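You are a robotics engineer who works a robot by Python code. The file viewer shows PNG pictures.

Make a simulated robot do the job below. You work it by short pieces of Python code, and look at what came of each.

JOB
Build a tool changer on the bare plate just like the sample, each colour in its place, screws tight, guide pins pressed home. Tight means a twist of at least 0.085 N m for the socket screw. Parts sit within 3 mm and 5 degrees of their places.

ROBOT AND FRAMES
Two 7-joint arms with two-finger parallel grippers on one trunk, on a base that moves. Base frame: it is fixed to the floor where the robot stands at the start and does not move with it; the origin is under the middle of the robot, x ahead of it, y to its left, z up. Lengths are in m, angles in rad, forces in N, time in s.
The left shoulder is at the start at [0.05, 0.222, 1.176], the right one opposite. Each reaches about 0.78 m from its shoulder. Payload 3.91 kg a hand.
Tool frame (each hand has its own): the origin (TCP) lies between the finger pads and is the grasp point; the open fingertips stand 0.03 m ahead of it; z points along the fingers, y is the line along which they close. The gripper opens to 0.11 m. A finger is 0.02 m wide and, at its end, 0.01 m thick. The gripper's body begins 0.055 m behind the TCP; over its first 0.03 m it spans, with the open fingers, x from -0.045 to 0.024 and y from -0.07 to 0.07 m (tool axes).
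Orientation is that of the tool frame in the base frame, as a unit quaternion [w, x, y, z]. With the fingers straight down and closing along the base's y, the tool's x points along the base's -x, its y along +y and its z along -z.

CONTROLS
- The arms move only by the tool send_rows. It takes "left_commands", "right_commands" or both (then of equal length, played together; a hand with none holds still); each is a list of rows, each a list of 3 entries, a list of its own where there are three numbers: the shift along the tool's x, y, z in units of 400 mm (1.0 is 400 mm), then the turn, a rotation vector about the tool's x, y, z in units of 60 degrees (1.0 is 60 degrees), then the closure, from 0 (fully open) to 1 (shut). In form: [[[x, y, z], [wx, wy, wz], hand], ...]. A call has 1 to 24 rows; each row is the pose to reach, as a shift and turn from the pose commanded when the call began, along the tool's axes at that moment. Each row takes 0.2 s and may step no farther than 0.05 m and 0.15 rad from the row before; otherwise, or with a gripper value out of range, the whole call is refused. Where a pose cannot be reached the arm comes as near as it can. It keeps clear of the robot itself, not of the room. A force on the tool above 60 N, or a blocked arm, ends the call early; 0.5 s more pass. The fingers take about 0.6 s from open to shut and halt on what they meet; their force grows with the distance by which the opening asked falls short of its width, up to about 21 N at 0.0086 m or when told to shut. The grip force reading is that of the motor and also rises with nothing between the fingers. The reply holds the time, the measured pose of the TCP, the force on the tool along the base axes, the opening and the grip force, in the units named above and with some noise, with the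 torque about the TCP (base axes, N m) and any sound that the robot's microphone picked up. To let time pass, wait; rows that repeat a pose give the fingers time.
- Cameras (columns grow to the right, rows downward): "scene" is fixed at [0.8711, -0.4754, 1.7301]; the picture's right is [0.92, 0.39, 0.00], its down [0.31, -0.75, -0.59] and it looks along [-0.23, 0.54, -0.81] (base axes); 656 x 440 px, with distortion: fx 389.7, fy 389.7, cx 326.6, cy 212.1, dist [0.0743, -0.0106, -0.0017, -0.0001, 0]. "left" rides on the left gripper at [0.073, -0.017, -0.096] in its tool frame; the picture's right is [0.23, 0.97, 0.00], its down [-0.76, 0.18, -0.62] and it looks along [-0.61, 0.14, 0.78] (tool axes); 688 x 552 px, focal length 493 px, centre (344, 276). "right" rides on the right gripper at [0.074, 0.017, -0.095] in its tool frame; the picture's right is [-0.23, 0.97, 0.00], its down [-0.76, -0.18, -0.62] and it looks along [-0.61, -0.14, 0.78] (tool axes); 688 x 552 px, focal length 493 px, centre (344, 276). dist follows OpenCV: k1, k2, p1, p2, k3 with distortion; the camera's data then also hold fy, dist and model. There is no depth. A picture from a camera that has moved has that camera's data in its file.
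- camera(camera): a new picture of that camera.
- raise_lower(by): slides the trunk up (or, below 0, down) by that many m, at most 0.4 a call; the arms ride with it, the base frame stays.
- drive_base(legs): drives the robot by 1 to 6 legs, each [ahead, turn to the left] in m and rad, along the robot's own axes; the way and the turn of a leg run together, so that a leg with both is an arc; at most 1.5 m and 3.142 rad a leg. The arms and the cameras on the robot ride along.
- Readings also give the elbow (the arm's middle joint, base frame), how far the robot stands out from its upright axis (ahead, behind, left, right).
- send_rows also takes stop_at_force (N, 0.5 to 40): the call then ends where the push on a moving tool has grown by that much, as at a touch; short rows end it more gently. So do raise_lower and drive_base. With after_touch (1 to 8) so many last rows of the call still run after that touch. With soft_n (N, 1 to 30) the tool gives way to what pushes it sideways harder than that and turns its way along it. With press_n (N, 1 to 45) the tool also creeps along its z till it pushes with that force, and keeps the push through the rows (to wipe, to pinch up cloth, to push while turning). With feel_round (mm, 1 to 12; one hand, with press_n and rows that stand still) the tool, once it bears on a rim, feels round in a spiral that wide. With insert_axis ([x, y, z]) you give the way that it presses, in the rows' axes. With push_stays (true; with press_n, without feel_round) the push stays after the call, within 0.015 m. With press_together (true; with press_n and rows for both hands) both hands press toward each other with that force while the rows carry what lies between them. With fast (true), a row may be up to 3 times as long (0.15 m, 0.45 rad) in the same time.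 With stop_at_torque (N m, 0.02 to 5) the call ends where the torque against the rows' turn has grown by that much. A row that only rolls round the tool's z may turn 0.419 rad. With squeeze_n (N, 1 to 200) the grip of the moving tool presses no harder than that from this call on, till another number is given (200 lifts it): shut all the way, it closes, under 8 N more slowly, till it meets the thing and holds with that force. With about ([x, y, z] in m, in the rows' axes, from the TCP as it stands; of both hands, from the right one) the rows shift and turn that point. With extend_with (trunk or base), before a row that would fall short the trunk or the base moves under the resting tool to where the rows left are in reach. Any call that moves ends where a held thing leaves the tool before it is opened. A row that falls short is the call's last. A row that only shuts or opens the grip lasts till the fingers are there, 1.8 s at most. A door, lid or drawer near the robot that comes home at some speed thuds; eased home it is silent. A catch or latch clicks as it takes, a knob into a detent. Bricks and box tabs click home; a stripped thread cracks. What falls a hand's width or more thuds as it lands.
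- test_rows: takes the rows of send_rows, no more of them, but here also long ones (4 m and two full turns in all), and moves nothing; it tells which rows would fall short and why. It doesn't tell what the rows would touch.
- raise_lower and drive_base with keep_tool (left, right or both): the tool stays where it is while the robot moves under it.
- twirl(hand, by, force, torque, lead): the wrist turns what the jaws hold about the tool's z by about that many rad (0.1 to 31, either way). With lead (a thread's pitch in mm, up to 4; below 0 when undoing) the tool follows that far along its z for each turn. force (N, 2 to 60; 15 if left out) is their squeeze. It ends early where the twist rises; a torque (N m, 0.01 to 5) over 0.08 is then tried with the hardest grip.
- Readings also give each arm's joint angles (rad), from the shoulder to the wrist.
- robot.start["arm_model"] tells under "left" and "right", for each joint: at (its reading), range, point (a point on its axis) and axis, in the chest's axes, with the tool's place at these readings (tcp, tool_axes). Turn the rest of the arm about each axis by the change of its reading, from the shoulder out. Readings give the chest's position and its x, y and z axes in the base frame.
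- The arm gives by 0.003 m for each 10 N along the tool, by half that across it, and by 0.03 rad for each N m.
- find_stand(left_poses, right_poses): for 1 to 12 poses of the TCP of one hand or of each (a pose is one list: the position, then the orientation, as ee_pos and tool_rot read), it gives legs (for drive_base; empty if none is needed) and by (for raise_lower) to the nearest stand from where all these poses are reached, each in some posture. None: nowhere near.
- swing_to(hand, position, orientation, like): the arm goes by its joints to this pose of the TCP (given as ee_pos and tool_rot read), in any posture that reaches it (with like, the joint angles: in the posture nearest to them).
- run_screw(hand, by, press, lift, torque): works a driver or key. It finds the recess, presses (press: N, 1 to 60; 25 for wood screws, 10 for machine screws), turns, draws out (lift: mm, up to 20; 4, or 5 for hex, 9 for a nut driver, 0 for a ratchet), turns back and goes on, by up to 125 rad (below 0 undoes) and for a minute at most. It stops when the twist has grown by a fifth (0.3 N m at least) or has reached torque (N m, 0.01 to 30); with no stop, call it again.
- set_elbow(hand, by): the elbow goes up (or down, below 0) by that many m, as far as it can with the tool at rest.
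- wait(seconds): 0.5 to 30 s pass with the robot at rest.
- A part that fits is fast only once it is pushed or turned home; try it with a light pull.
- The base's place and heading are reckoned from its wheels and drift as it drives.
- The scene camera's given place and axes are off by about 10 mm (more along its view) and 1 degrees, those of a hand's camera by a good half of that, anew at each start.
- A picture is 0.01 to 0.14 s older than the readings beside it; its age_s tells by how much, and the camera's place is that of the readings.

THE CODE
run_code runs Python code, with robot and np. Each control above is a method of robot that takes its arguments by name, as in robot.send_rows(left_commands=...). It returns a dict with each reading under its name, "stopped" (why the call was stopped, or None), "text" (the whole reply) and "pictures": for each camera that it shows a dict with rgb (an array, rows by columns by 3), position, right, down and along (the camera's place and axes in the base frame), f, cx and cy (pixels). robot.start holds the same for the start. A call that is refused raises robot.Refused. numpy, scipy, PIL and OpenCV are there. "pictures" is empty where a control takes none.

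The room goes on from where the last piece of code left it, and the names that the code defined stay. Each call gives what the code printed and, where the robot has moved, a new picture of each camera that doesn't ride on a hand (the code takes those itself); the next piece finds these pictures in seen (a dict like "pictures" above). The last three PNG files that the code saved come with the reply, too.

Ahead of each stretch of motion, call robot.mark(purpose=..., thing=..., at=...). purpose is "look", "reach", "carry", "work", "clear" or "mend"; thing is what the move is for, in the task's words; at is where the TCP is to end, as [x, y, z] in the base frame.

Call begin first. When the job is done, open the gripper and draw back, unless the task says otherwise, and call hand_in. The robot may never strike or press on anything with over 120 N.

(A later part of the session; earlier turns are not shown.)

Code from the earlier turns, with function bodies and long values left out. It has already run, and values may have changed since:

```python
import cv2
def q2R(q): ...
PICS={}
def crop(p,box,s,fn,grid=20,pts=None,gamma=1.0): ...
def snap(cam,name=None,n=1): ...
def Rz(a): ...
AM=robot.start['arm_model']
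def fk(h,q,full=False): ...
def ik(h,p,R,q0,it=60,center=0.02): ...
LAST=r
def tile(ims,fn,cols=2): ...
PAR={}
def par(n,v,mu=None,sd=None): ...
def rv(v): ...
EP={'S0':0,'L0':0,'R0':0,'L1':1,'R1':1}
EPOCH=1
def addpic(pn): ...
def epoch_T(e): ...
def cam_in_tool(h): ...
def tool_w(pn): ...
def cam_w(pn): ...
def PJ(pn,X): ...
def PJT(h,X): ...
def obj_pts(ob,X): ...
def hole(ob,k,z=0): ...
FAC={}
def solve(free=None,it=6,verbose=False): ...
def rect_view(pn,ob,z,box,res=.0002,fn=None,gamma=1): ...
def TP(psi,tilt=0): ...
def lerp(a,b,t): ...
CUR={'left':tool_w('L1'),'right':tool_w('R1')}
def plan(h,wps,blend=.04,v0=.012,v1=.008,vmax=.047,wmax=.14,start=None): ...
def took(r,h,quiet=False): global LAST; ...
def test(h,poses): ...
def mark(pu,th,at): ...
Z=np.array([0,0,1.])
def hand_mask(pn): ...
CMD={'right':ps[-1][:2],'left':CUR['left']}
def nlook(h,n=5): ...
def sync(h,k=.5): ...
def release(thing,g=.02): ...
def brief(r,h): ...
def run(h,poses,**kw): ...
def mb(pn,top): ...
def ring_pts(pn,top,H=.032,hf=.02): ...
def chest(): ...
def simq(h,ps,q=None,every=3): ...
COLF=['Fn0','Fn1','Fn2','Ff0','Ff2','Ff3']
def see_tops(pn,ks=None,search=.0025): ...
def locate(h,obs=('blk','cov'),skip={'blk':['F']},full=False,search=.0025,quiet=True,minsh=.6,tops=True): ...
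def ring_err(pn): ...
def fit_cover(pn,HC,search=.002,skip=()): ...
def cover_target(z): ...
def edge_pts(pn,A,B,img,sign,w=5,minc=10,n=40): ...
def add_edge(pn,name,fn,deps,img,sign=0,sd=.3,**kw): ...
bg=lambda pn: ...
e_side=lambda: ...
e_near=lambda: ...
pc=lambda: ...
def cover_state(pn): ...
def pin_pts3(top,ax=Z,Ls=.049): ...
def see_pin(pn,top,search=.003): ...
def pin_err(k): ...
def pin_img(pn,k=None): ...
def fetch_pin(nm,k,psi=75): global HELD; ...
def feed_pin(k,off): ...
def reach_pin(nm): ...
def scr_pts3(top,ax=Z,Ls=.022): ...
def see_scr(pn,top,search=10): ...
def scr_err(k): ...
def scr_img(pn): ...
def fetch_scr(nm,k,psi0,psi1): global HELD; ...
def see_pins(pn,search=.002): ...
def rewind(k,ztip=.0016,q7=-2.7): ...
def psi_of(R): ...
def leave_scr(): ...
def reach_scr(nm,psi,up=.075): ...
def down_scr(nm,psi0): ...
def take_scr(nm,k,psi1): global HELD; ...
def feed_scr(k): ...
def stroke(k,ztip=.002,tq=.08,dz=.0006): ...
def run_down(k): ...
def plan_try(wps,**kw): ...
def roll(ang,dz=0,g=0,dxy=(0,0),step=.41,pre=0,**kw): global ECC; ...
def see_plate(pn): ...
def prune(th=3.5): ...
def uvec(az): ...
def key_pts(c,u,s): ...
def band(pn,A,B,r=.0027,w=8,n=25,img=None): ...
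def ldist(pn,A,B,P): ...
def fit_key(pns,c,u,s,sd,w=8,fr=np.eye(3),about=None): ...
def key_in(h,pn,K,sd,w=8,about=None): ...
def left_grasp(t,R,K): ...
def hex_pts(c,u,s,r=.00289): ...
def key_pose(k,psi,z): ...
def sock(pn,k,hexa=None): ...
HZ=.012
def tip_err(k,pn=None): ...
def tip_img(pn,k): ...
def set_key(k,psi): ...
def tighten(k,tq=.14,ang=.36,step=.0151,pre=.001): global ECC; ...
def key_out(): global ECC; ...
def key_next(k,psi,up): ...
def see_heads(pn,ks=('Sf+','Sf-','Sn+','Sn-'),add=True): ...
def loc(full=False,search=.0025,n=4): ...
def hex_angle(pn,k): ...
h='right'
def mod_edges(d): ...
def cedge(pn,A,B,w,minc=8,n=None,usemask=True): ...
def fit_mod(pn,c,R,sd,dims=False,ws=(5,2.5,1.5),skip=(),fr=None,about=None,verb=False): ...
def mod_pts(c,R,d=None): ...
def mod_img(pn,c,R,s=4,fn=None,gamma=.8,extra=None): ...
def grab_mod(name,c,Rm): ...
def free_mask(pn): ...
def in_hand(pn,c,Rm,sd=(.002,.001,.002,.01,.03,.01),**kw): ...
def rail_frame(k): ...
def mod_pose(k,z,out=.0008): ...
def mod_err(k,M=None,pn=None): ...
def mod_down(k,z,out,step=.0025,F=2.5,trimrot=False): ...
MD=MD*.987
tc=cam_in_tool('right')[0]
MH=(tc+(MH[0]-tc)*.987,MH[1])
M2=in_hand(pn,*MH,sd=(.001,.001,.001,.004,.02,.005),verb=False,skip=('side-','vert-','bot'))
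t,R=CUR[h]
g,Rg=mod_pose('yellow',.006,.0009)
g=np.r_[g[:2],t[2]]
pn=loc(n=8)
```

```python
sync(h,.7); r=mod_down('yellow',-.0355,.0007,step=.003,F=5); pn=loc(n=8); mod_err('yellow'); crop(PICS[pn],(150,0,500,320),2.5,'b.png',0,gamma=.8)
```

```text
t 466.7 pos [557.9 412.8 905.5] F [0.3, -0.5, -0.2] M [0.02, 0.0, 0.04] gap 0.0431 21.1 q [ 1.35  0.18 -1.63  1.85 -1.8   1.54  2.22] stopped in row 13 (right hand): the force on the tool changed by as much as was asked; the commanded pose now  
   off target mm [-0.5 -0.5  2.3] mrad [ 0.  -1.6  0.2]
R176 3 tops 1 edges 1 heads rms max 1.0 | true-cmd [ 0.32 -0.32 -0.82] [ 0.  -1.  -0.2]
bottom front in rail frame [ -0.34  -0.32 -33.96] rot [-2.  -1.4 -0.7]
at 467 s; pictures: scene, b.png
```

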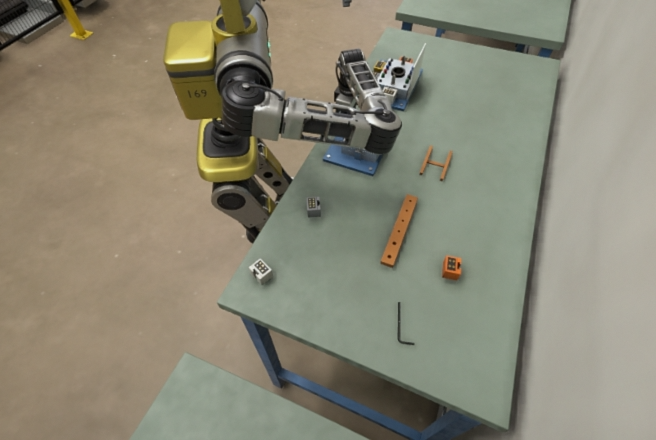

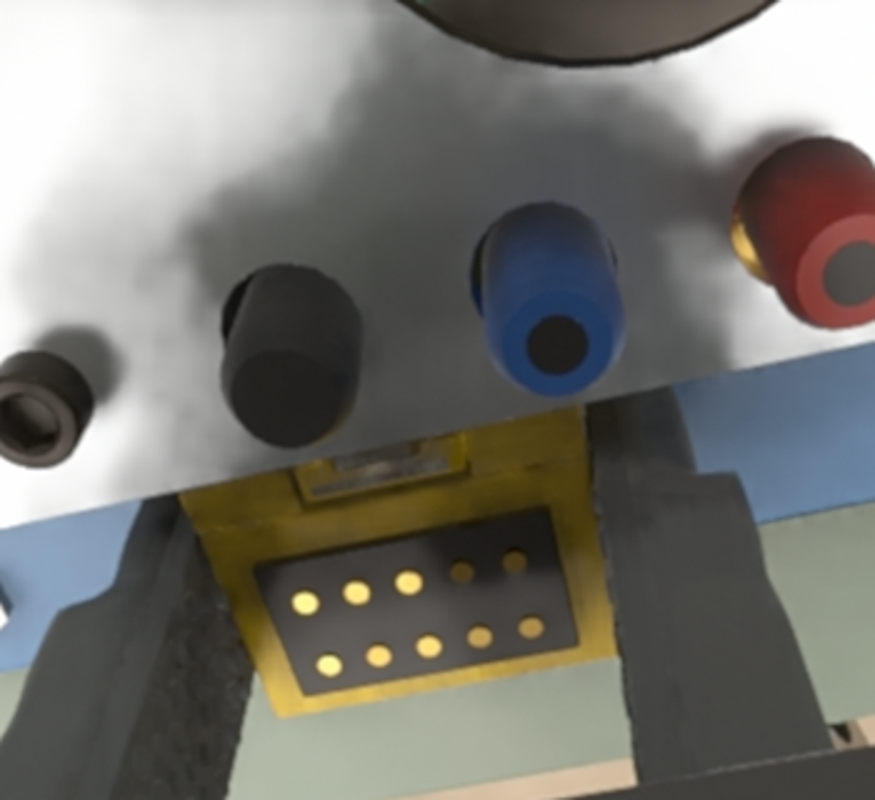

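```python
release('yellow module',.055)
c0,Rc0=chest(); q0=np.array(LAST['right_joint angles']); hd=np.degrees(np.arctan2(Rc0[1,0],Rc0[0,0]))
def ik_at(c,Rc,p,R,q,q7=None):
    m=AM['right']; lo,hi=m['lo'].copy(),m['hi'].copy(); m['lo'][6]=-30; m['hi'][6]=30
    p0,R0=fk('right',q); p1,R1=Rc.T@(np.array(p)-c),Rc.T@R
    for f in np.linspace(0,1,12)[1:]:
        pp,RR,_=lerp((p0,R0,0),(p1,R1,0),f); q,e=ik('right',pp,RR,q,center=.002,it=20)
    m['lo'][:]=lo; m['hi'][:]=hi; return q,e
for back,turn in((0,0),(.12,0),(.14,0),(.08,-15),(.04,-25),(0,-35)):
    c=c0-back*np.r_[uvec(hd+turn/2)][:3]; Rc=Rz(turn)@Rc0; S=c+Rc@[.05,-.222,0]; print(back,turn,'shoulder',S.round(3)); q=q0.copy()
    for nm,p,psi in(('o place',(.633,.473,.905),-90),('o hover',(.633,.473,1.0),-90),('g place',(.56,.346,.905),0),('g pick',(.588,.081,.893),27),('g hov',(.588,.081,.95),27),('w pick',(.5515,-.147,.893),-112),('w hov',(.5515,-.147,.95),-112)):
        q,e=ik_at(c,Rc,p,TP(psi),q); print('   ',nm,q.round(2),round(e,4),round(np.linalg.norm((S-p)[:2]),3))
```

```text
t 467.3 pos [557.8 412.8 905.5] F [0.3, 0.1, -0.3] M [-0.01, -0.03, -0.03] gap 0.0553 0.0 q [ 1.35  0.18 -1.63  1.86 -1.81  1.54  2.22]  ['right_mean force: [-0.21, 0.04, 0.01]']
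   off target mm [-0.8 -0.3  0.6] mrad [ 0.  -0.9  0.3]
0 0 shoulder [0.453 0.054 1.176]
    o place [ 1.32  0.1  -1.53  1.46 -1.82  1.56  3.46] 0.0 0.456
    o hover [ 1.51  0.1  -1.45  1.5  -1.64  1.68  3.5 ] 0.0 0.456
    g place [ 1.4   0.37 -1.71  2.12 -1.81  1.48  2.31] 0.0 0.311
    g pick [ 1.33  1.64 -1.94  2.49 -2.14  1.32  1.22] 0.1083 0.138
    g hov [ 1.3   1.77 -1.56  2.49 -1.8   1.44  1.13] 0.1434 0.138
    w pick [ 0.98  2.55 -1.97  2.43 -1.81  0.72  2.37] 0.0041 0.224
    w hov [ 0.31  2.55 -1.71  2.49 -1.1   0.27  1.88] 0.045 0.224
0.12 0 shoulder [ 0.35  -0.007  1.176]
    o place [ 1.38 -0.15 -1.5   0.71 -1.77  1.49  2.96] 0.0 0.558
    o hover [ 1.55 -0.12 -1.46  0.77 -1.67  1.64  3.  ] 0.0 0.558
    g place [ 1.41  0.34 -1.64  1.69 -1.74  1.47  1.9 ] 0.0 0.411
    g pick [ 1.41  1.29 -1.78  2.32 -1.86  1.34  1.13] 0.0 0.254
    g hov [ 1.51  1.33 -1.66  2.37 -1.69  1.48  1.11] 0.0 0.254
    w pick [ 1.38  2.21 -1.88  2.35 -1.82  1.17  2.67] 0.0 0.245
    w hov [ 1.35  2.29 -1.63  2.41 -1.64  1.32  2.61] 0.0 0.245
0.14 0 shoulder [ 0.333 -0.017  1.176]
    o place [ 1.4  -0.27 -1.5   0.43 -1.75  1.47  2.81] 0.0 0.575
    o hover [ 1.57 -0.22 -1.46  0.53 -1.67  1.63  2.86] 0.0 0.575
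    g place [ 1.4   0.32 -1.62  1.6  -1.73  1.47  1.83] 0.0 0.429
    g pick [ 1.4   1.25 -1.75  2.25 -1.83  1.34  1.1 ] 0.0 0.274
    g hov [ 1.5   1.29 -1.64  2.3  -1.67  1.48  1.09] 0.0 0.274
    w pick [ 1.36  2.13 -1.84  2.32 -1.8   1.17  2.72] 0.0 0.254
    w hov [ 1.35  2.21 -1.61  2.37 -1.63  1.33  2.66] 0.0 0.254
0.08 -15 shoulder [ 0.331 -0.012  1.176]
    o place [ 1.37 -0.38 -1.54  0.54 -1.76  1.48  2.86] 0.0556 0.571
    o hover [ 1.6  -0.38 -1.55  0.61 -1.57  1.6   2.9 ] 0.037 0.571
    g place [ 1.47  0.07 -1.72  1.62 -1.68  1.42  1.84] 0.0 0.425
    g pick [ 1.54  1.   -1.9   2.25 -1.82  1.31  1.09] 0.0 0.273
    g hov [ 1.64  1.04 -1.79  2.3  -1.65  1.43  1.07] 0.0 0.273
    w pick [ 1.49  1.91 -1.89  2.31 -1.83  1.26  2.67] 0.0 0.258
    w hov [ 1.51  1.96 -1.68  2.36 -1.67  1.44  2.63] 0.0 0.258
0.04 -25 shoulder [ 0.33  -0.009  1.176]
    o place [ 1.35 -0.38 -1.58  0.68 -1.78  1.5   2.93] 0.1203 0.569
    o hover [ 1.61 -0.38 -1.56  0.73 -1.54  1.59  2.95] 0.107 0.569
    g place [ 1.48 -0.09 -1.75  1.63 -1.68  1.41  1.84] 0.0 0.423
    g pick [ 1.58  0.83 -1.95  2.25 -1.81  1.28  1.09] 0.0 0.273
    g hov [ 1.68  0.87 -1.84  2.3  -1.64  1.39  1.06] 0.0 0.273
    w pick [ 1.54  1.74 -1.93  2.3  -1.83  1.28  2.65] 0.0 0.261
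    w hov [ 1.59  1.8  -1.73  2.35 -1.68  1.47  2.62] 0.0 0.261
0 -35 shoulder [ 0.33  -0.006  1.176]
    o place [ 1.29 -0.38 -1.58  0.84 -1.84  1.54  3.  ] 0.1799 0.567
    o hover [ 1.62 -0.38 -1.56  0.88 -1.53  1.58  3.03] 0.1682 0.567
    g place [ 1.48 -0.26 -1.77  1.64 -1.67  1.4   1.84] 0.0 0.42
    g pick [ 1.61  0.66 -1.98  2.25 -1.8   1.26  1.08] 0.0 0.272
    g hov [ 1.71  0.7  -1.86  2.3  -1.62  1.35  1.06] 0.0 0.272
    w pick [ 1.58  1.58 -1.96  2.29 -1.83  1.29  2.63] 0.0 0.263
    w hov [ 1.64  1.63 -1.79  2.34 -1.68  1.47  2.6 ] 0.0 0.263
at 467 s; pictures: scene
```

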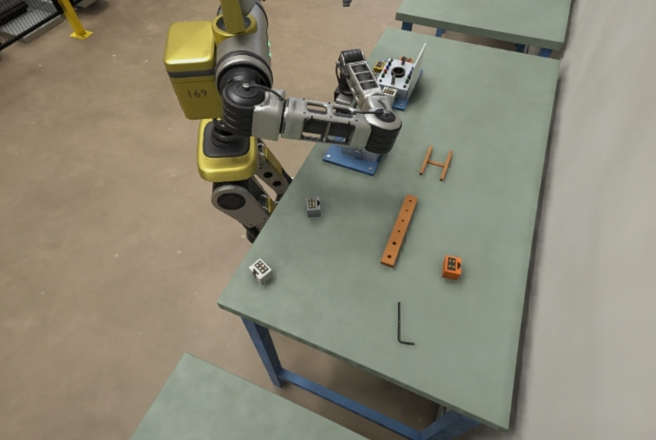

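```python
t,R=CUR[h]
for back in(.12,.13,.14):
    p=np.array([.633,.474,.905])+back*uvec(hd); ps=plan(h,[(t+Z*.09,R),(p+Z*.1,TP(-90)),(p,TP(-90))]); test(h,ps)
for nm,p,psi in(('g pick',(.588,.081,.893),27),('w pick',(.5515,-.147,.893),-112)):
    p=np.array(p)+.13*uvec(hd); ps=plan(h,[(t+Z*.09,R),((.74,.12,1.),TP(0)),(p+Z*.06,TP(psi)),(p,TP(psi))]); test(h,ps)
Ro=TP(11); g=np.array([.972,.044,.895]); mark('reach','orange module',g)
ps=plan(h,[(t+Z*.085,R,.055),(g+Z*.075,Ro,.06),(g+Z*.035,Ro,.06)],blend=[.025,.03],v0=.008,v1=.006); rr=test(h,ps); assert 'every row' in rr['text']; run(h,ps)
pn=nlook(h,12); crop(PICS[pn],(0,0,688,400),1.2,'a.png',0)
c,Rm,d=fit_mod(pn,np.array([.972,.044,.8835])+uvec(11)*.0175,Rz(11),[.005,.005,.002,.004,.004,.1],ws=(10,5,2.5,1.5),verb=True); print(c,psi_of(Rm)); mod_img(pn,c,Rm,4,'b.png')
```

```text
18 rows: every row is in reach
18 rows: every row is in reach
18 rows: every row is in reach
16 rows: every row is in reach
27 rows: every row is in reach
19 rows: every row is in reach
t 471.5 pos [970.5  43.8 927.9] F [0.4, 0.7, -0.2] M [-0.02, 0.03, -0.02] gap 0.0584 0.0 q [ 1.36  1.09 -1.43  1.09 -1.63  1.48  0.35]  
   off target mm [-1.5 -0.2 -2.1] mrad [ 1.6  4.2 -3.8]
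fit_mod n 203 med 0.15 change [  0.59  -0.03   0.04  -2.19  -2.84 -16.23] 
{'back': (20, 0.09), 'sb': (19, 0.17), 'side+': (20, -0.07), 'front+': (16, -0.05), 'bot+': (14, -0.04), 'vert+': (12, 0.11), 'vn+': (10, -0.5), 'sw+': (5, -0.1), 'lip+': (4, 0.07), 'ln+': (3, -0.15), 'side-': (19, 1.26), 'front-': (17, 0.14), 'bot-': (14, -0.01), 'vert-': (9, 1.84), 'vn-': (9, 0.01), 'sw-': (5, 0.09), 'lip-': (4, -0.07), 'ln-': (3, -0.13)}
[0.9898 0.0474 0.8835] 10.07011015852758
at 472 s; pictures: scene, a.png, b.png
```

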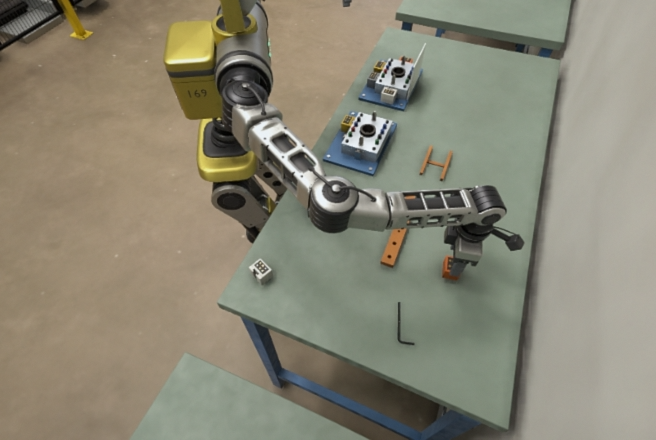

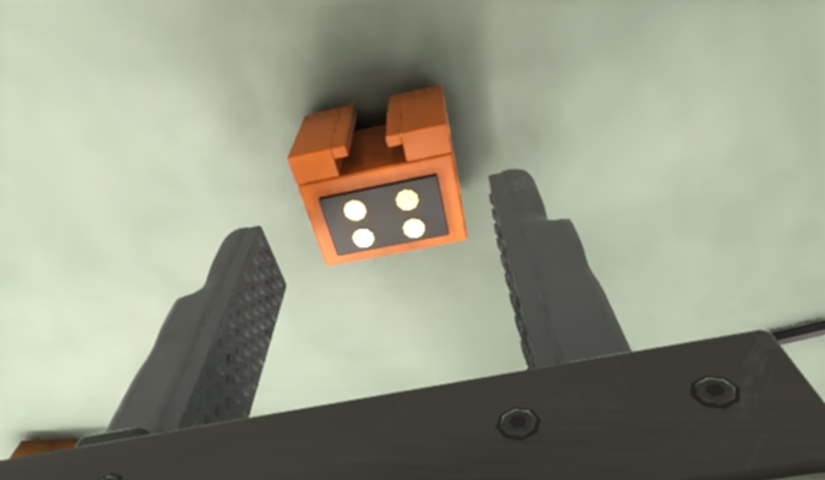

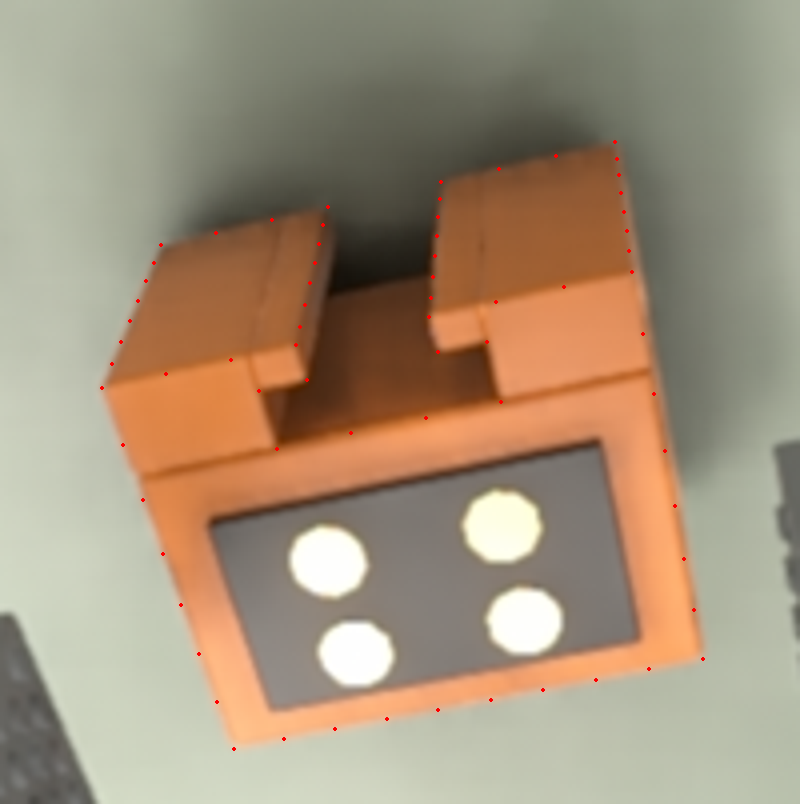

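```python
print(cam_in_tool('right')[0])
r=grab_mod('orange module',c,Rm)
pn=nlook(h,10); t,R=tool_w(pn); M1=(R.T@(c-t)*[1,0,1],np.diag([1.,-1,-1])); MH=in_hand(pn,*M1,sd=(.001,.001,.0015,.004,.006,.005),verb=True,skip=('side-','vert-')); print(M1[0]); mod_img(pn,t+R@MH[0],R@MH[1],3,'a.png')
print(EPOCH,[ (k,PAR[k]) for k in PAR if k.startswith('ep')])
```

```text
[ 0.0728  0.0244 -0.1092]
t 472.7 pos [973.7  43.7 894.6] F [0.6, -0.4, -0.2] M [-0.04, 0.01, 0.0] gap 0.0584 0.0 q [ 1.29  1.05 -1.44  1.04 -1.64  1.41  0.34]  
   off target mm [ 2.2 -0.5 -0.9] mrad [-6.  -0.5  4.5]
t 473.6 pos [973.7  43.8 894.7] F [0.3, 0.3, 0.3] M [-0.04, 0.02, 0.0] gap 0.0435 21.4 q [ 1.29  1.05 -1.44  1.04 -1.64  1.41  0.34]  ['right_mean force: [-0.11, 0.14, 0.28]']
   off target mm [0.  0.1 0.1] mrad [0. 0. 0.]
fit_mod n 196 med 0.29 change [ 0.34  0.07 -0.83  1.69 -4.85 -3.52] 
{'back': (20, 0.02), 'sb': (20, 0.91), 'side+': (19, -0.12), 'front+': (19, -0.29), 'bot+': (16, -0.06), 'vert+': (17, -0.0), 'vn+': (14, -0.5), 'sw+': (5, -0.19), 'lip+': (4, 0.11), 'ln+': (3, -0.08), 'front-': (17, 0.6), 'bot-': (17, 0.02), 'vn-': (13, 0.2), 'sw-': (5, 0.3), 'lip-': (4, -0.1), 'ln-': (3, 0.51)}
in hand [16.92 -0.07 11.57] rot [ 1.7 -4.8 -3.5]
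[0.0166 0.     0.0107]
1 [('ep0', array([ 0.0031, -0.0006, -0.0026])), ('ep1', array([-0., -0.,  0.]))]
at 474 s; pictures: scene, a.png
```

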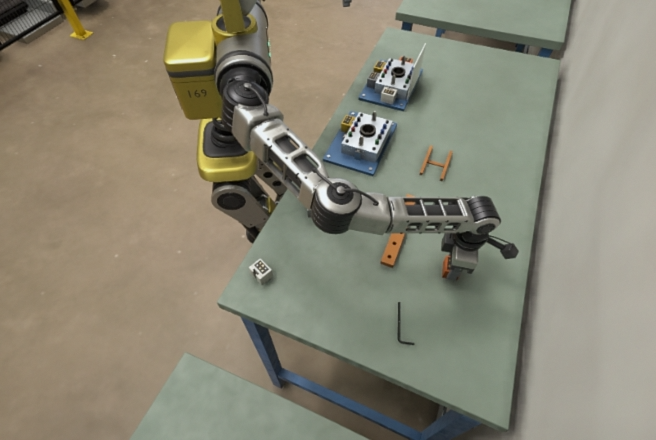

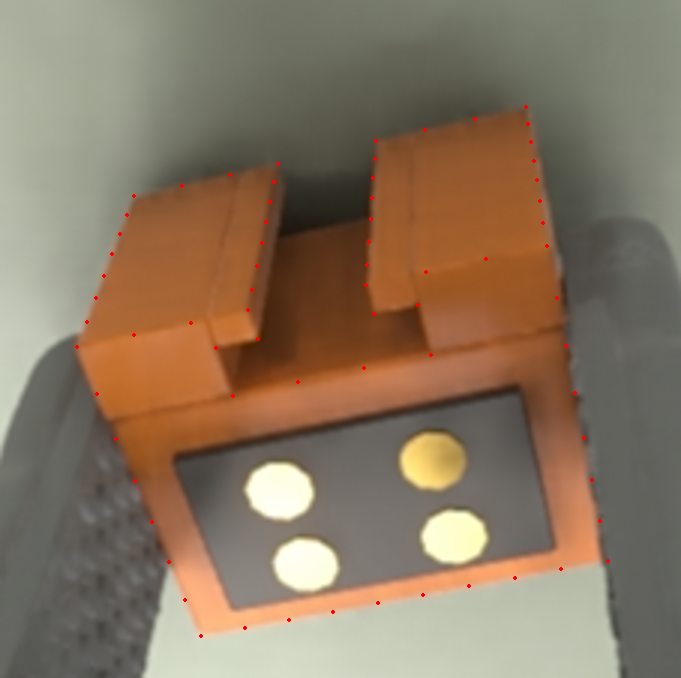

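```python
MH=(MH[0]*.6+M1[0]*.4,np.diag([1.,-1,-1])@rv([0,-.004,-.003]))
CUR[h]=CMD[h]; t,R0_=CUR[h]; g,R=mod_pose('orange',.013,.003); mark('carry','orange module',g-Z*.047)
p=np.r_[g[:2],.995]+.135*uvec(hd)
ps=plan(h,[(t+[-.01,0,.095],R0_),(p,R)],blend=[.06],v0=.006,v1=.008); rr=test(h,ps); assert 'every row' in rr['text']; run(h,ps)
before=CUR[h]; cb=chest()
r=robot.drive_base(legs=[[-.135,0]]); took(r,h); print(r['stopped'],r['robot x, y, heading'],chest()[0]-cb[0])
CMD[h]=(CMD[h][0]+CUR[h][0]-before[0],CUR[h][1]@before[1].T@CMD[h][1])
CUR['left']=CMD['left']=(np.array(r['left_ee_pos']),q2R(r['left_tool_rot']))
EPOCH=2; par('ep2',[0]*3,sd=[.008,.008,.015])
pn=nlook(h,10)
X=[hole('blk',k,HZ) for k in('Sn+','Sf+')]+[hole('blk','P+',PAR['zpin'][0])]+[hole('blk',k)+PAR['o'+k] for k in COLF]
crop(PICS[pn],(0,0,688,420),1.5,'a.png',0,pts=PJ(pn,X))
```

```text
19 rows: every row is in reach
t 477.9 pos [749.2 544.1 994.9] F [0.9, 0.2, -0.7] M [-0.02, -0.03, 0.01] gap 0.0435 21.3 q [ 1.54 -0.2  -1.43  0.58 -1.7   1.63  2.88]  
   off target mm [ 1.2  0.3 -0.1] mrad [0.2 4.2 0.9]
t 479.5 pos [633.2 477.  995.7] F [-0.6, 0.4, -0.8] M [0.04, 0.0, -0.04] gap 0.0435 20.6 q [ 1.54 -0.2  -1.43  0.59 -1.71  1.63  2.88]  
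None [0.1834, 0.1519, 0.545] [-0.1147 -0.068  -0.0005]
at 479 s; pictures: scene, a.png
```

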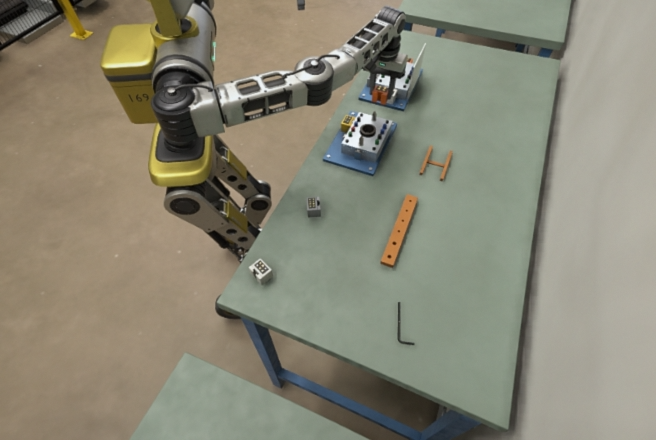

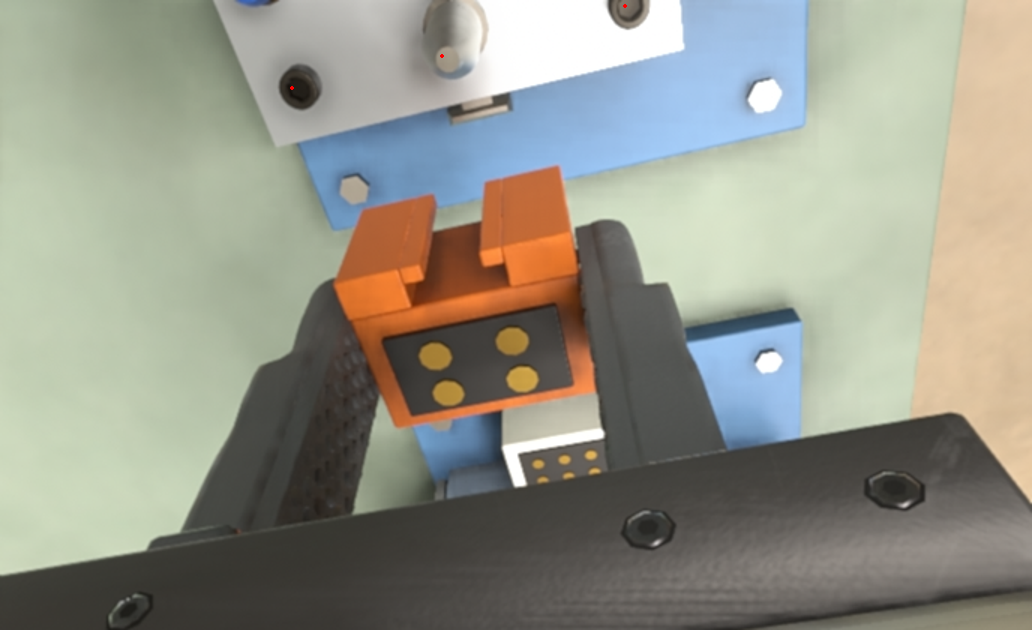

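```python
HOLD=True
def mask_mod(pn):
    m=hand_mask(pn).astype(np.uint8); X=np.array([[x,y,z] for x in(.001,-.036) for y in(-.0225,.0225) for z in(.001,-.035)])
    cv2.fillConvexPoly(m,cv2.convexHull(PJT(h,MH[0]+X@MH[1].T).round().astype(np.int32)),0); PICS[pn]['mask']=m.astype(np.float32)
COVE={'cn':([-.055,-.073],[-.055,.073]),'cf':([.055,-.073],[.055,.073]),'c+':([-.053,.075],[.053,.075]),'c-':([-.053,-.075],[.053,-.075])}
def see_cover(pn,w=3):
    n=0
    for k,(a,b) in COVE.items():
        X=np.linspace([*a,0],[*b,0],60); W_=obj_pts('cov2',X); cc,Rc=cam_w(pn); U=PJ(pn,W_); ok=((W_-cc)@Rc[:,2]>.03)&(U>4).all(1)&(U[:,0]<683)&(U[:,1]<380)
        if ok.sum()<8: continue
        E=X[np.where(ok)[0][[0,-1]]]
        n+=add_edge(pn,k,lambda E=E:obj_pts('cov2',E),['cov2'],PICS[pn]['rgbf'][...,0],sd=.6,w=w)
    return n
def reg(pn,ep=False,search=.003):
    if HOLD: mask_mod(pn)
    fr=['n_'+pn]+(['ep2']+['n_'+q for q in PICS if EP.get(q)==2 and q!=pn and PICS[q]['cam']!='scene'] if ep else [])
    k=see_tops(pn,search=search)+see_pins(pn,search); solve(fr,it=3); k2=see_heads(pn); solve(fr,it=3); k3=see_cover(pn)+see_plate(pn); solve(fr,it=4); CUR[h]=tool_w(pn)
    print(pn,{kk[1]:round(float(np.sqrt(np.mean(f()**2))),1) for kk,(f,d) in FAC.items() if kk[0]==pn},'ep2',(1000*PAR['ep2']).round(1),'n',(1000*PAR['n_'+pn]).round(1))
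reg(pn,True)
M2=in_hand(pn,*MH,sd=(.001,.001,.0007,.003,.004,.004),verb=True,skip=('side-','vert-')); mod_err('orange'); mod_err('orange',M2)
tile([rect_view(pn,'blk',0,(-.02,.02,.068,.092),.00005,None,.8),rect_view(pn,'blk',.006,(-.06,.06,.045,.092),.00015,None,.8)],'a.png')
```

```text
R179 {'topP+': 0.1, 'headSf+': 0.7, 'cf': 0.5, 'c+': 1.5} ep2 [ 1.7 -1.6  2. ] n [ 0.  -0.  -0.1 -0.1 -0.   0. ]
fit_mod n 193 med 0.19 change [ 0.36 -0.1  -0.49  3.27 12.04 -0.02] 
{'back': (20, 0.12), 'sb': (20, 0.27), 'side+': (20, 0.08), 'front+': (19, -0.19), 'bot+': (16, -0.01), 'vert+': (17, -0.4), 'vn+': (7, -0.01), 'sw+': (5, -0.35), 'lip+': (4, -0.5), 'ln+': (3, -0.46), 'front-': (20, -0.07), 'bot-': (17, 0.08), 'vn-': (13, 0.38), 'sw-': (5, 0.17), 'lip-': (4, 0.52), 'ln-': (3, 0.15)}
in hand [17.15  0.05 11.73] rot [ 3.3  8.  -3. ]
bottom front in rail frame [-4.65  2.5  54.54] rot [ 0.2 -0.5  6.2]
bottom front in rail frame [-4.69  2.52 54.05] rot [ 3.4 11.5  6.1]
at 479 s; pictures: a.png
```

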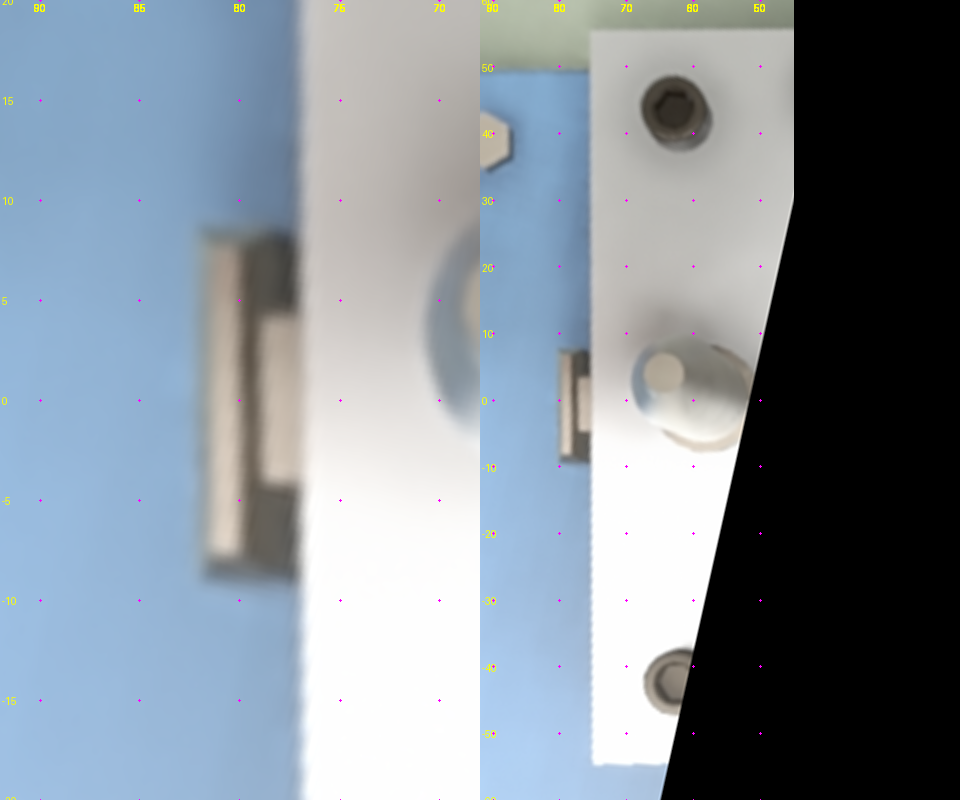

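```python
def took(r,h,quiet=False):
    global LAST
    LAST={k:v for k,v in r.items() if k!='pictures'}; te,Re=epoch_T(EPOCH); CUR[h]=(te+Re@np.array(r[h+'_ee_pos']),Re@q2R(r[h+'_tool_rot']))
    if not quiet: brief(r,h)
def look(h,name,n=6):
    p=snap(h,name,n); p['rd']=LAST; p['gap']=LAST[h+'_finger_gap']; addpic(name); CUR[h]=tool_w(name); return p
te,Re=epoch_T(2); CMD[h]=(te+Re@CMD[h][0],Re@CMD[h][1]); sync(h,.4)
MH=((MH[0]+M2[0])/2,np.diag([1.,-1,-1])@rv([.001,.002,-.003]))
g,R=mod_pose('orange',.0105,.0015); ps=plan(h,[(g+Z*.015,R),(g,R)],blend=[.01],v0=.008,v1=.004); rr=test(h,ps); assert 'every row' in rr['text']; run(h,ps)
pn=nlook(h,10); reg(pn,True); mod_err('orange'); print((1000*(CUR[h][0]-CMD[h][0])).round(1)); crop(PICS[pn],(150,0,500,320),2.5,'b.png',0,gamma=.8)
```

```text
5 rows: every row is in reach
t 480.9 pos [631.9 475.  951.5] F [-0.8, -0.2, -0.7] M [0.01, 0.0, -0.01] gap 0.0435 20.3 q [ 1.47 -0.19 -1.46  0.6  -1.73  1.56  2.9 ]  
   off target mm [ 0.9  0.7 -0.1] mrad [ 3.4  6.1 -2.8]
R180 {'topFf3': 0.4, 'headSf+': 1.0, 'headSn+': 1.1, 'cn': 0.9, 'cf': 0.1, 'c+': 2.3, 'pn': 0.2} ep2 [ 1.3 -1.3  0.3] n [ 0.  -0.3  0.3 -0.2 -0.  -0.4]
bottom front in rail frame [-1.89  1.01 10.83] rot [-5.5  3.5 -4.2]
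[1.3 0.2 0.4]
at 481 s; pictures: scene, b.png
```

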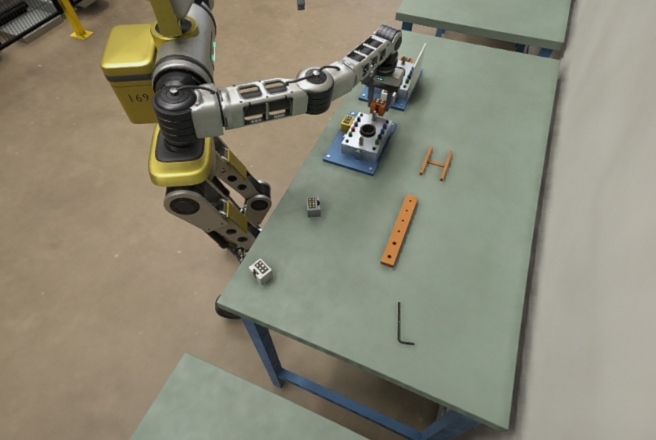

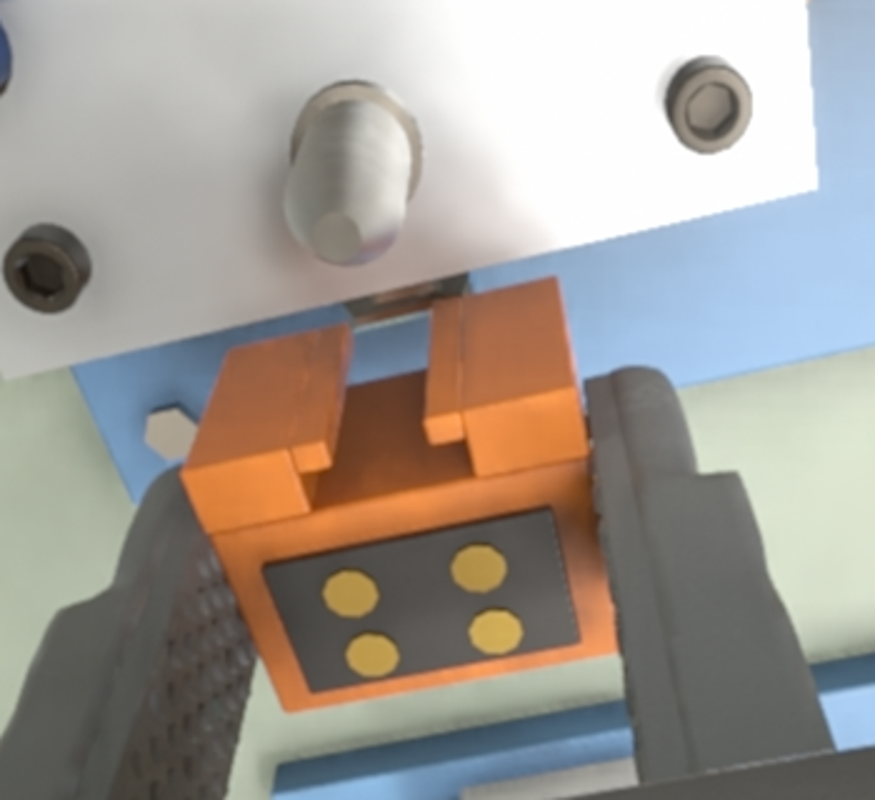

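```python
sync(h,.7); r=mod_down('orange',.002,.0012,F=3); pn=nlook(h,8); reg(pn); mod_err('orange'); print((1000*(CUR[h][0]-CMD[h][0])).round(1))
tile([crop(PICS[pn],(200,60,430,300),3,None,0,gamma=.8),rect_view(pn,'blk',0,(-.025,.025,.068,.1),.00007,None,.8)],'b.png')
```

```text
t 482.1 pos [631.7 473.4 941.6] F [0.0, 0.2, -1.5] M [0.06, -0.04, 0.0] gap 0.0435 20.8 q [ 1.45 -0.19 -1.47  0.61 -1.74  1.55  2.9 ]  
   off target mm [ 0.5 -0.7 -1.6] mrad [ 1.   2.3 -1.5]
R181 {'topFf3': 0.4, 'headSf+': 1.2, 'headSn+': 1.2, 'cn': 1.0, 'cf': 0.2, 'c+': 2.4, 'pn': 0.3} ep2 [ 1.3 -1.3  0.3] n [-0.1  0.8  0.6 -0.  -0.1 -0.3]
bottom front in rail frame [-1.34 -0.05  1.71] rot [-6.2  2.3 -4.2]
[ 0.1  0.1 -0.3]
at 482 s; pictures: scene, b.png
```

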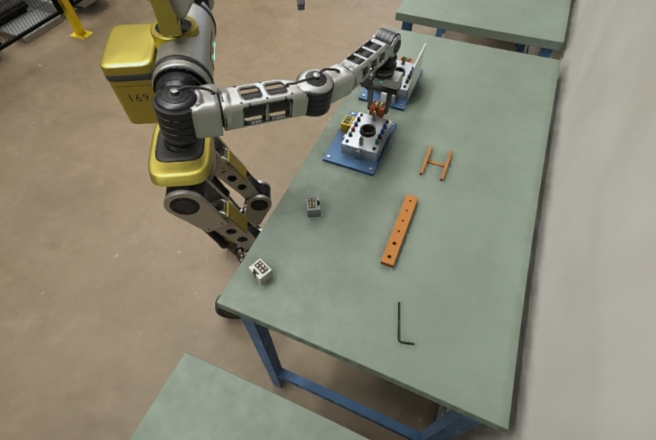

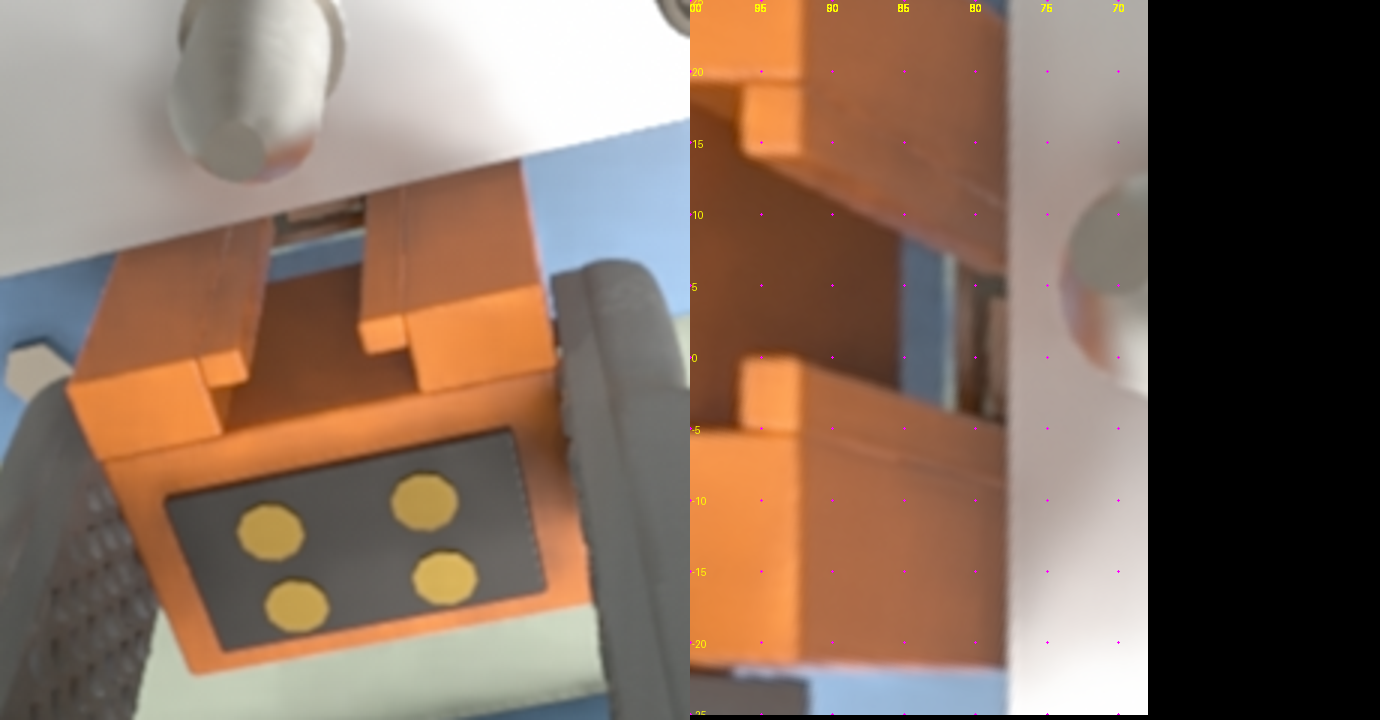

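```python
sync(h,.7); r=mod_down('orange',-.0355,.0005,step=.003,F=5,trimrot=True); pn=nlook(h,8); reg(pn); e=mod_err('orange'); crop(PICS[pn],(150,0,500,320),2.5,'b.png',0,gamma=.8)
```

```text
t 485.2 pos [631.5 471.9 907.5] F [0.3, 0.1, 0.8] M [0.03, 0.04, 0.03] gap 0.0435 20.6 q [ 1.39 -0.21 -1.5   0.56 -1.76  1.49  2.87]  
   off target mm [ 0.5 -1.6  1.9] mrad [-5.1 -2.4 -0.2]
R182 {'topFf3': 0.8, 'headSf+': 1.2, 'headSn+': 1.4, 'cn': 1.4, 'cf': 0.4, 'c+': 2.7, 'pn': 0.4} ep2 [ 1.3 -1.3  0.3] n [-1.   1.4 -0.4  0.2  0.6 -1.4]
bottom front in rail frame [ -0.55  -0.17 -33.62] rot [ 1.2 -4.  -1. ]
at 485 s; pictures: scene, b.png
```

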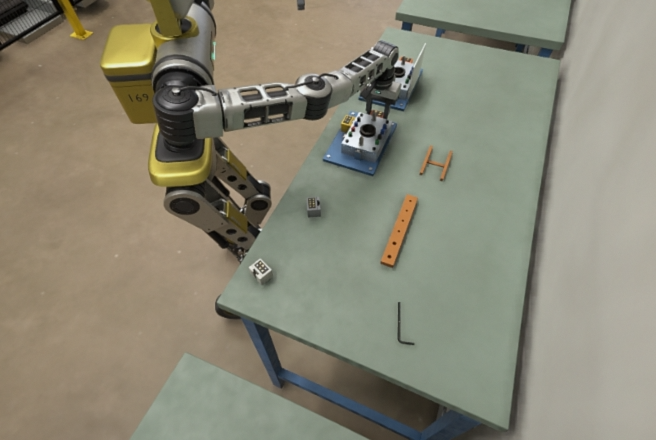

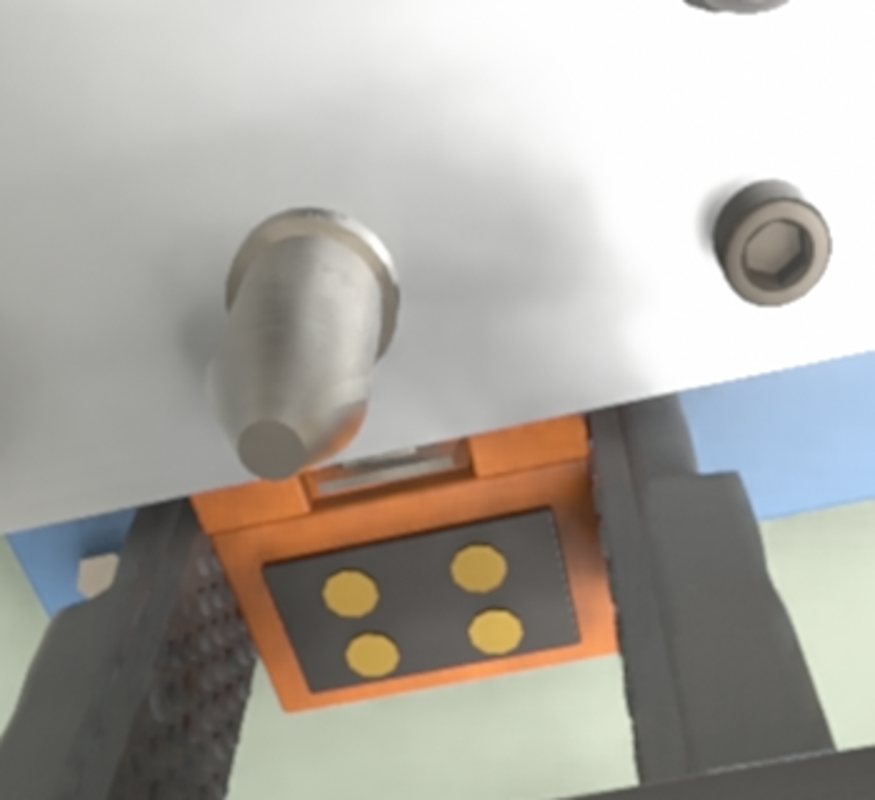

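```python
t,R=CUR[h]; r=run(h,[(t-Z*z,R,0) for z in(.001,.002)],stop_at_force=3); CMD[h]=CUR[h]
release('orange module',.055); HOLD=False
t,R=CUR[h]; Rg_=TP(27); g=np.array([.588,.081,.895]); mark('reach','grey module',g)
ps=plan(h,[(t+Z*.095,R,.055),(g+Z*.085,Rg_,.06),(g+Z*.035,Rg_,.06)],blend=[.022,.03],v0=.008,v1=.006); rr=test(h,ps); assert 'every row' in rr['text']; run(h,ps)
pn=nlook(h,12); crop(PICS[pn],(0,0,688,400),1.2,'a.png',0)
c,Rm,d=fit_mod(pn,np.array([.588,.081,.8835])+uvec(27)*.0175,Rz(27),[.005,.005,.002,.004,.004,.1],ws=(10,5,2.5,1.5),verb=True); print(c,psi_of(Rm)); mod_img(pn,c,Rm,4,'b.png')
```

```text
t 486.2 pos [631.4 471.9 907.5] F [-0.5, -0.3, 0.5] M [0.02, -0.02, 0.03] gap 0.0435 20.8 q [ 1.39 -0.21 -1.5   0.56 -1.76  1.49  2.87] stopped in row 2 (right hand): the force on the tool changed by as much as was asked; the commanded pose now l 
   off target mm [ 0.6 -1.9  2.1] mrad [0.3 0.3 0.8]
t 486.8 pos [631.4 471.8 907.5] F [-0.3, 0.2, 0.2] M [0.0, -0.01, 0.05] gap 0.0546 0.1 q [ 1.39 -0.21 -1.5   0.56 -1.76  1.49  2.87]  ['right_mean force: [-0.08, -0.17, 0.07]']
   off target mm [ 0.  -0.1  0. ] mrad [ 1.4  1.4 -0. ]
22 rows: every row is in reach
t 491.5 pos [587.7  84.7 926.9] F [0.1, 0.2, 0.0] M [-0.02, 0.01, -0.04] gap 0.0607 0.1 q [ 1.26  1.29 -1.46  2.31 -1.77  1.48  1.1 ]  
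   off target mm [ 1.   2.5 -3.1] mrad [ 2.4 -1.5 -0.9]
fit_mod n 196 med 0.25 change [ 1.55  0.18 -1.47  0.08 -1.52 17.56] 
{'back': (20, 0.24), 'sb': (18, 0.24), 'side+': (20, -0.46), 'front+': (16, -0.14), 'bot+': (14, -0.04), 'vert+': (12, 0.13), 'vn+': (10, -0.27), 'sw+': (5, -0.19), 'lip+': (4, -0.22), 'ln+': (3, -0.26), 'side-': (17, -0.11), 'front-': (17, -0.03), 'bot-': (9, 0.06), 'vert-': (10, 1.16), 'vn-': (9, 0.1), 'sw-': (5, 0.52), 'lip-': (4, 0.29), 'ln-': (3, 0.7)}
[0.6049 0.0898 0.882 ] 28.00639427246455
at 492 s; pictures: scene, a.png, b.png
```

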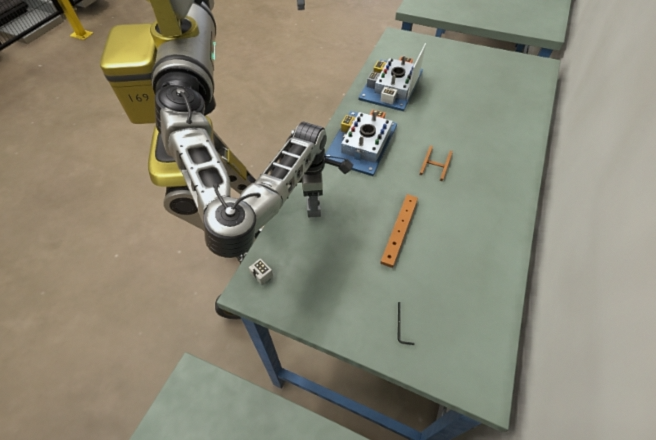

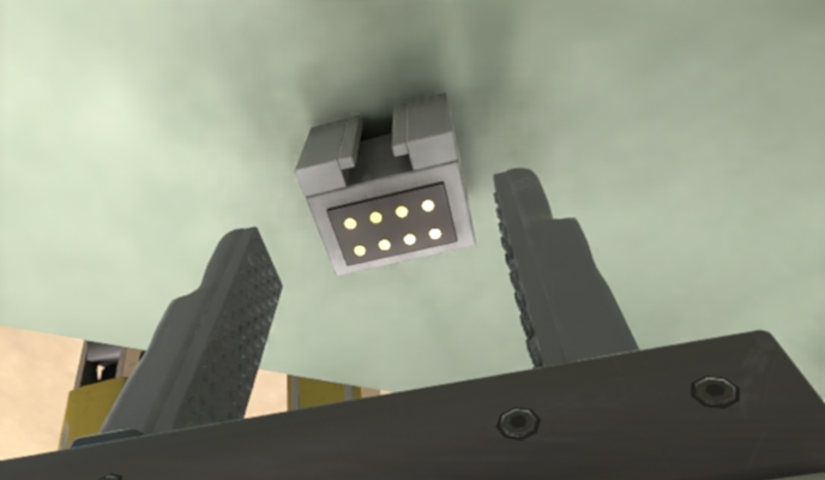

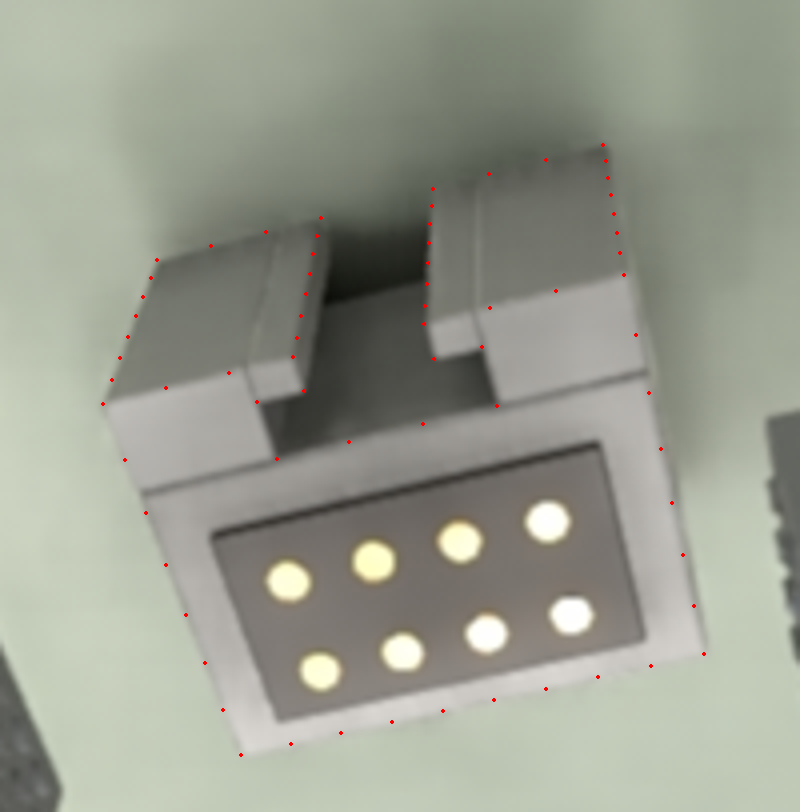

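```python
r=grab_mod('grey module',c+Z*.002,Rm); assert .042<r['right_finger_gap']<.045
pn=nlook(h,10); t,R=tool_w(pn); M1=(R.T@(c-t)*[1,0,1],np.diag([1.,-1,-1])); MH=in_hand(pn,*M1,sd=(.001,.001,.0015,.004,.006,.005),skip=('side-','vert-')); print(M1[0]); mod_img(pn,t+R@MH[0],R@MH[1],3,'a.png')
MH=(MH[0]*.6+M1[0]*.4,np.diag([1.,-1,-1])@rv([0,-.001,-.003])); HOLD=True
CUR[h]=CMD[h]; t,R0_=CUR[h]; g,R=mod_pose('grey',.012,.0025); mark('carry','grey module',g-Z*.046)
ps=plan(h,[(t+[0,.005,.075],R0_),(np.r_[g[:2],.99]+[-.004,0,0],R),(g,R)],blend=[.05,.025],v0=.006,v1=.005); rr=test(h,ps); assert 'every row' in rr['text']
run(h,ps); pn=nlook(h,10); reg(pn,True); mod_err('grey'); M2=in_hand(pn,*MH,sd=(.001,.001,.0007,.003,.004,.004),skip=('side-','vert-')); mod_err('grey',M2); print((1000*(CUR[h][0]-CMD[h][0])).round(1))
crop(PICS[pn],(0,0,688,420),1.5,'b.png',0)
```

```text
t 492.6 pos [586.1  83.3 896.6] F [-0.5, -0.1, 0.3] M [-0.01, 0.03, 0.01] gap 0.0607 0.0 q [ 1.18  1.27 -1.51  2.28 -1.86  1.41  1.08]  
   off target mm [-1.1  1.   0.6] mrad [1.9 0.5 2.4]
t 493.6 pos [586.6  82.1 897.5] F [-0.2, 0.7, 1.3] M [0.0, -0.01, 0.01] gap 0.0434 21.3 q [ 1.18  1.28 -1.51  2.28 -1.86  1.41  1.08]  ['right_mean force: [0.17, -0.06, 0.15]']
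   off target mm [ 0.5 -1.2  0.9] mrad [ 1.9  0.5 -1.9]
fit_mod n 155 med 0.38 change [ -2.82   2.96  -4.89 -24.26 -15.31  17.19] 
in hand [16.02 -2.96 19.69] rot [-24.3 -15.3  17.2]
[ 0.0188 -0.      0.0148]
14 rows: every row is in reach
t 496.7 pos [557.9 344.4 959. ] F [-0.3, 0.5, -0.2] M [0.03, -0.02, 0.04] gap 0.0434 20.9 q [ 1.41  0.34 -1.46  1.69 -1.72  1.63  1.86]  
   off target mm [ 0.6 -0.3 -0.4] mrad [ 6.  -3.   3.9]
R185 {'topFn0': 0.5, 'topFn1': 0.2, 'topFn2': 0.2, 'headSn-': 0.7, 'cn': 1.2, 'c-': 1.3, 'ps': 0.6, 'pn': 0.4} ep2 [ 0.5 -0.3 -1.1] n [-0.6 -0.2  0.4  0.1  0.2 -0.7]
bottom front in rail frame [-2.66  1.31 11.31] rot [ 6.5 -3.7  2.3]
fit_mod n 145 med 0.3 change [ -1.59   1.54  -2.44 -16.03 -19.85  13.95] 
in hand [15.57 -3.32 20.18] rot [-16.1 -20.8  10.9]
bottom front in rail frame [-3.57  2.32  8.89] rot [ -9.5 -23.6  16.2]
[-0.4  0.9 -0.8]
at 497 s; pictures: scene, a.png, b.png
```

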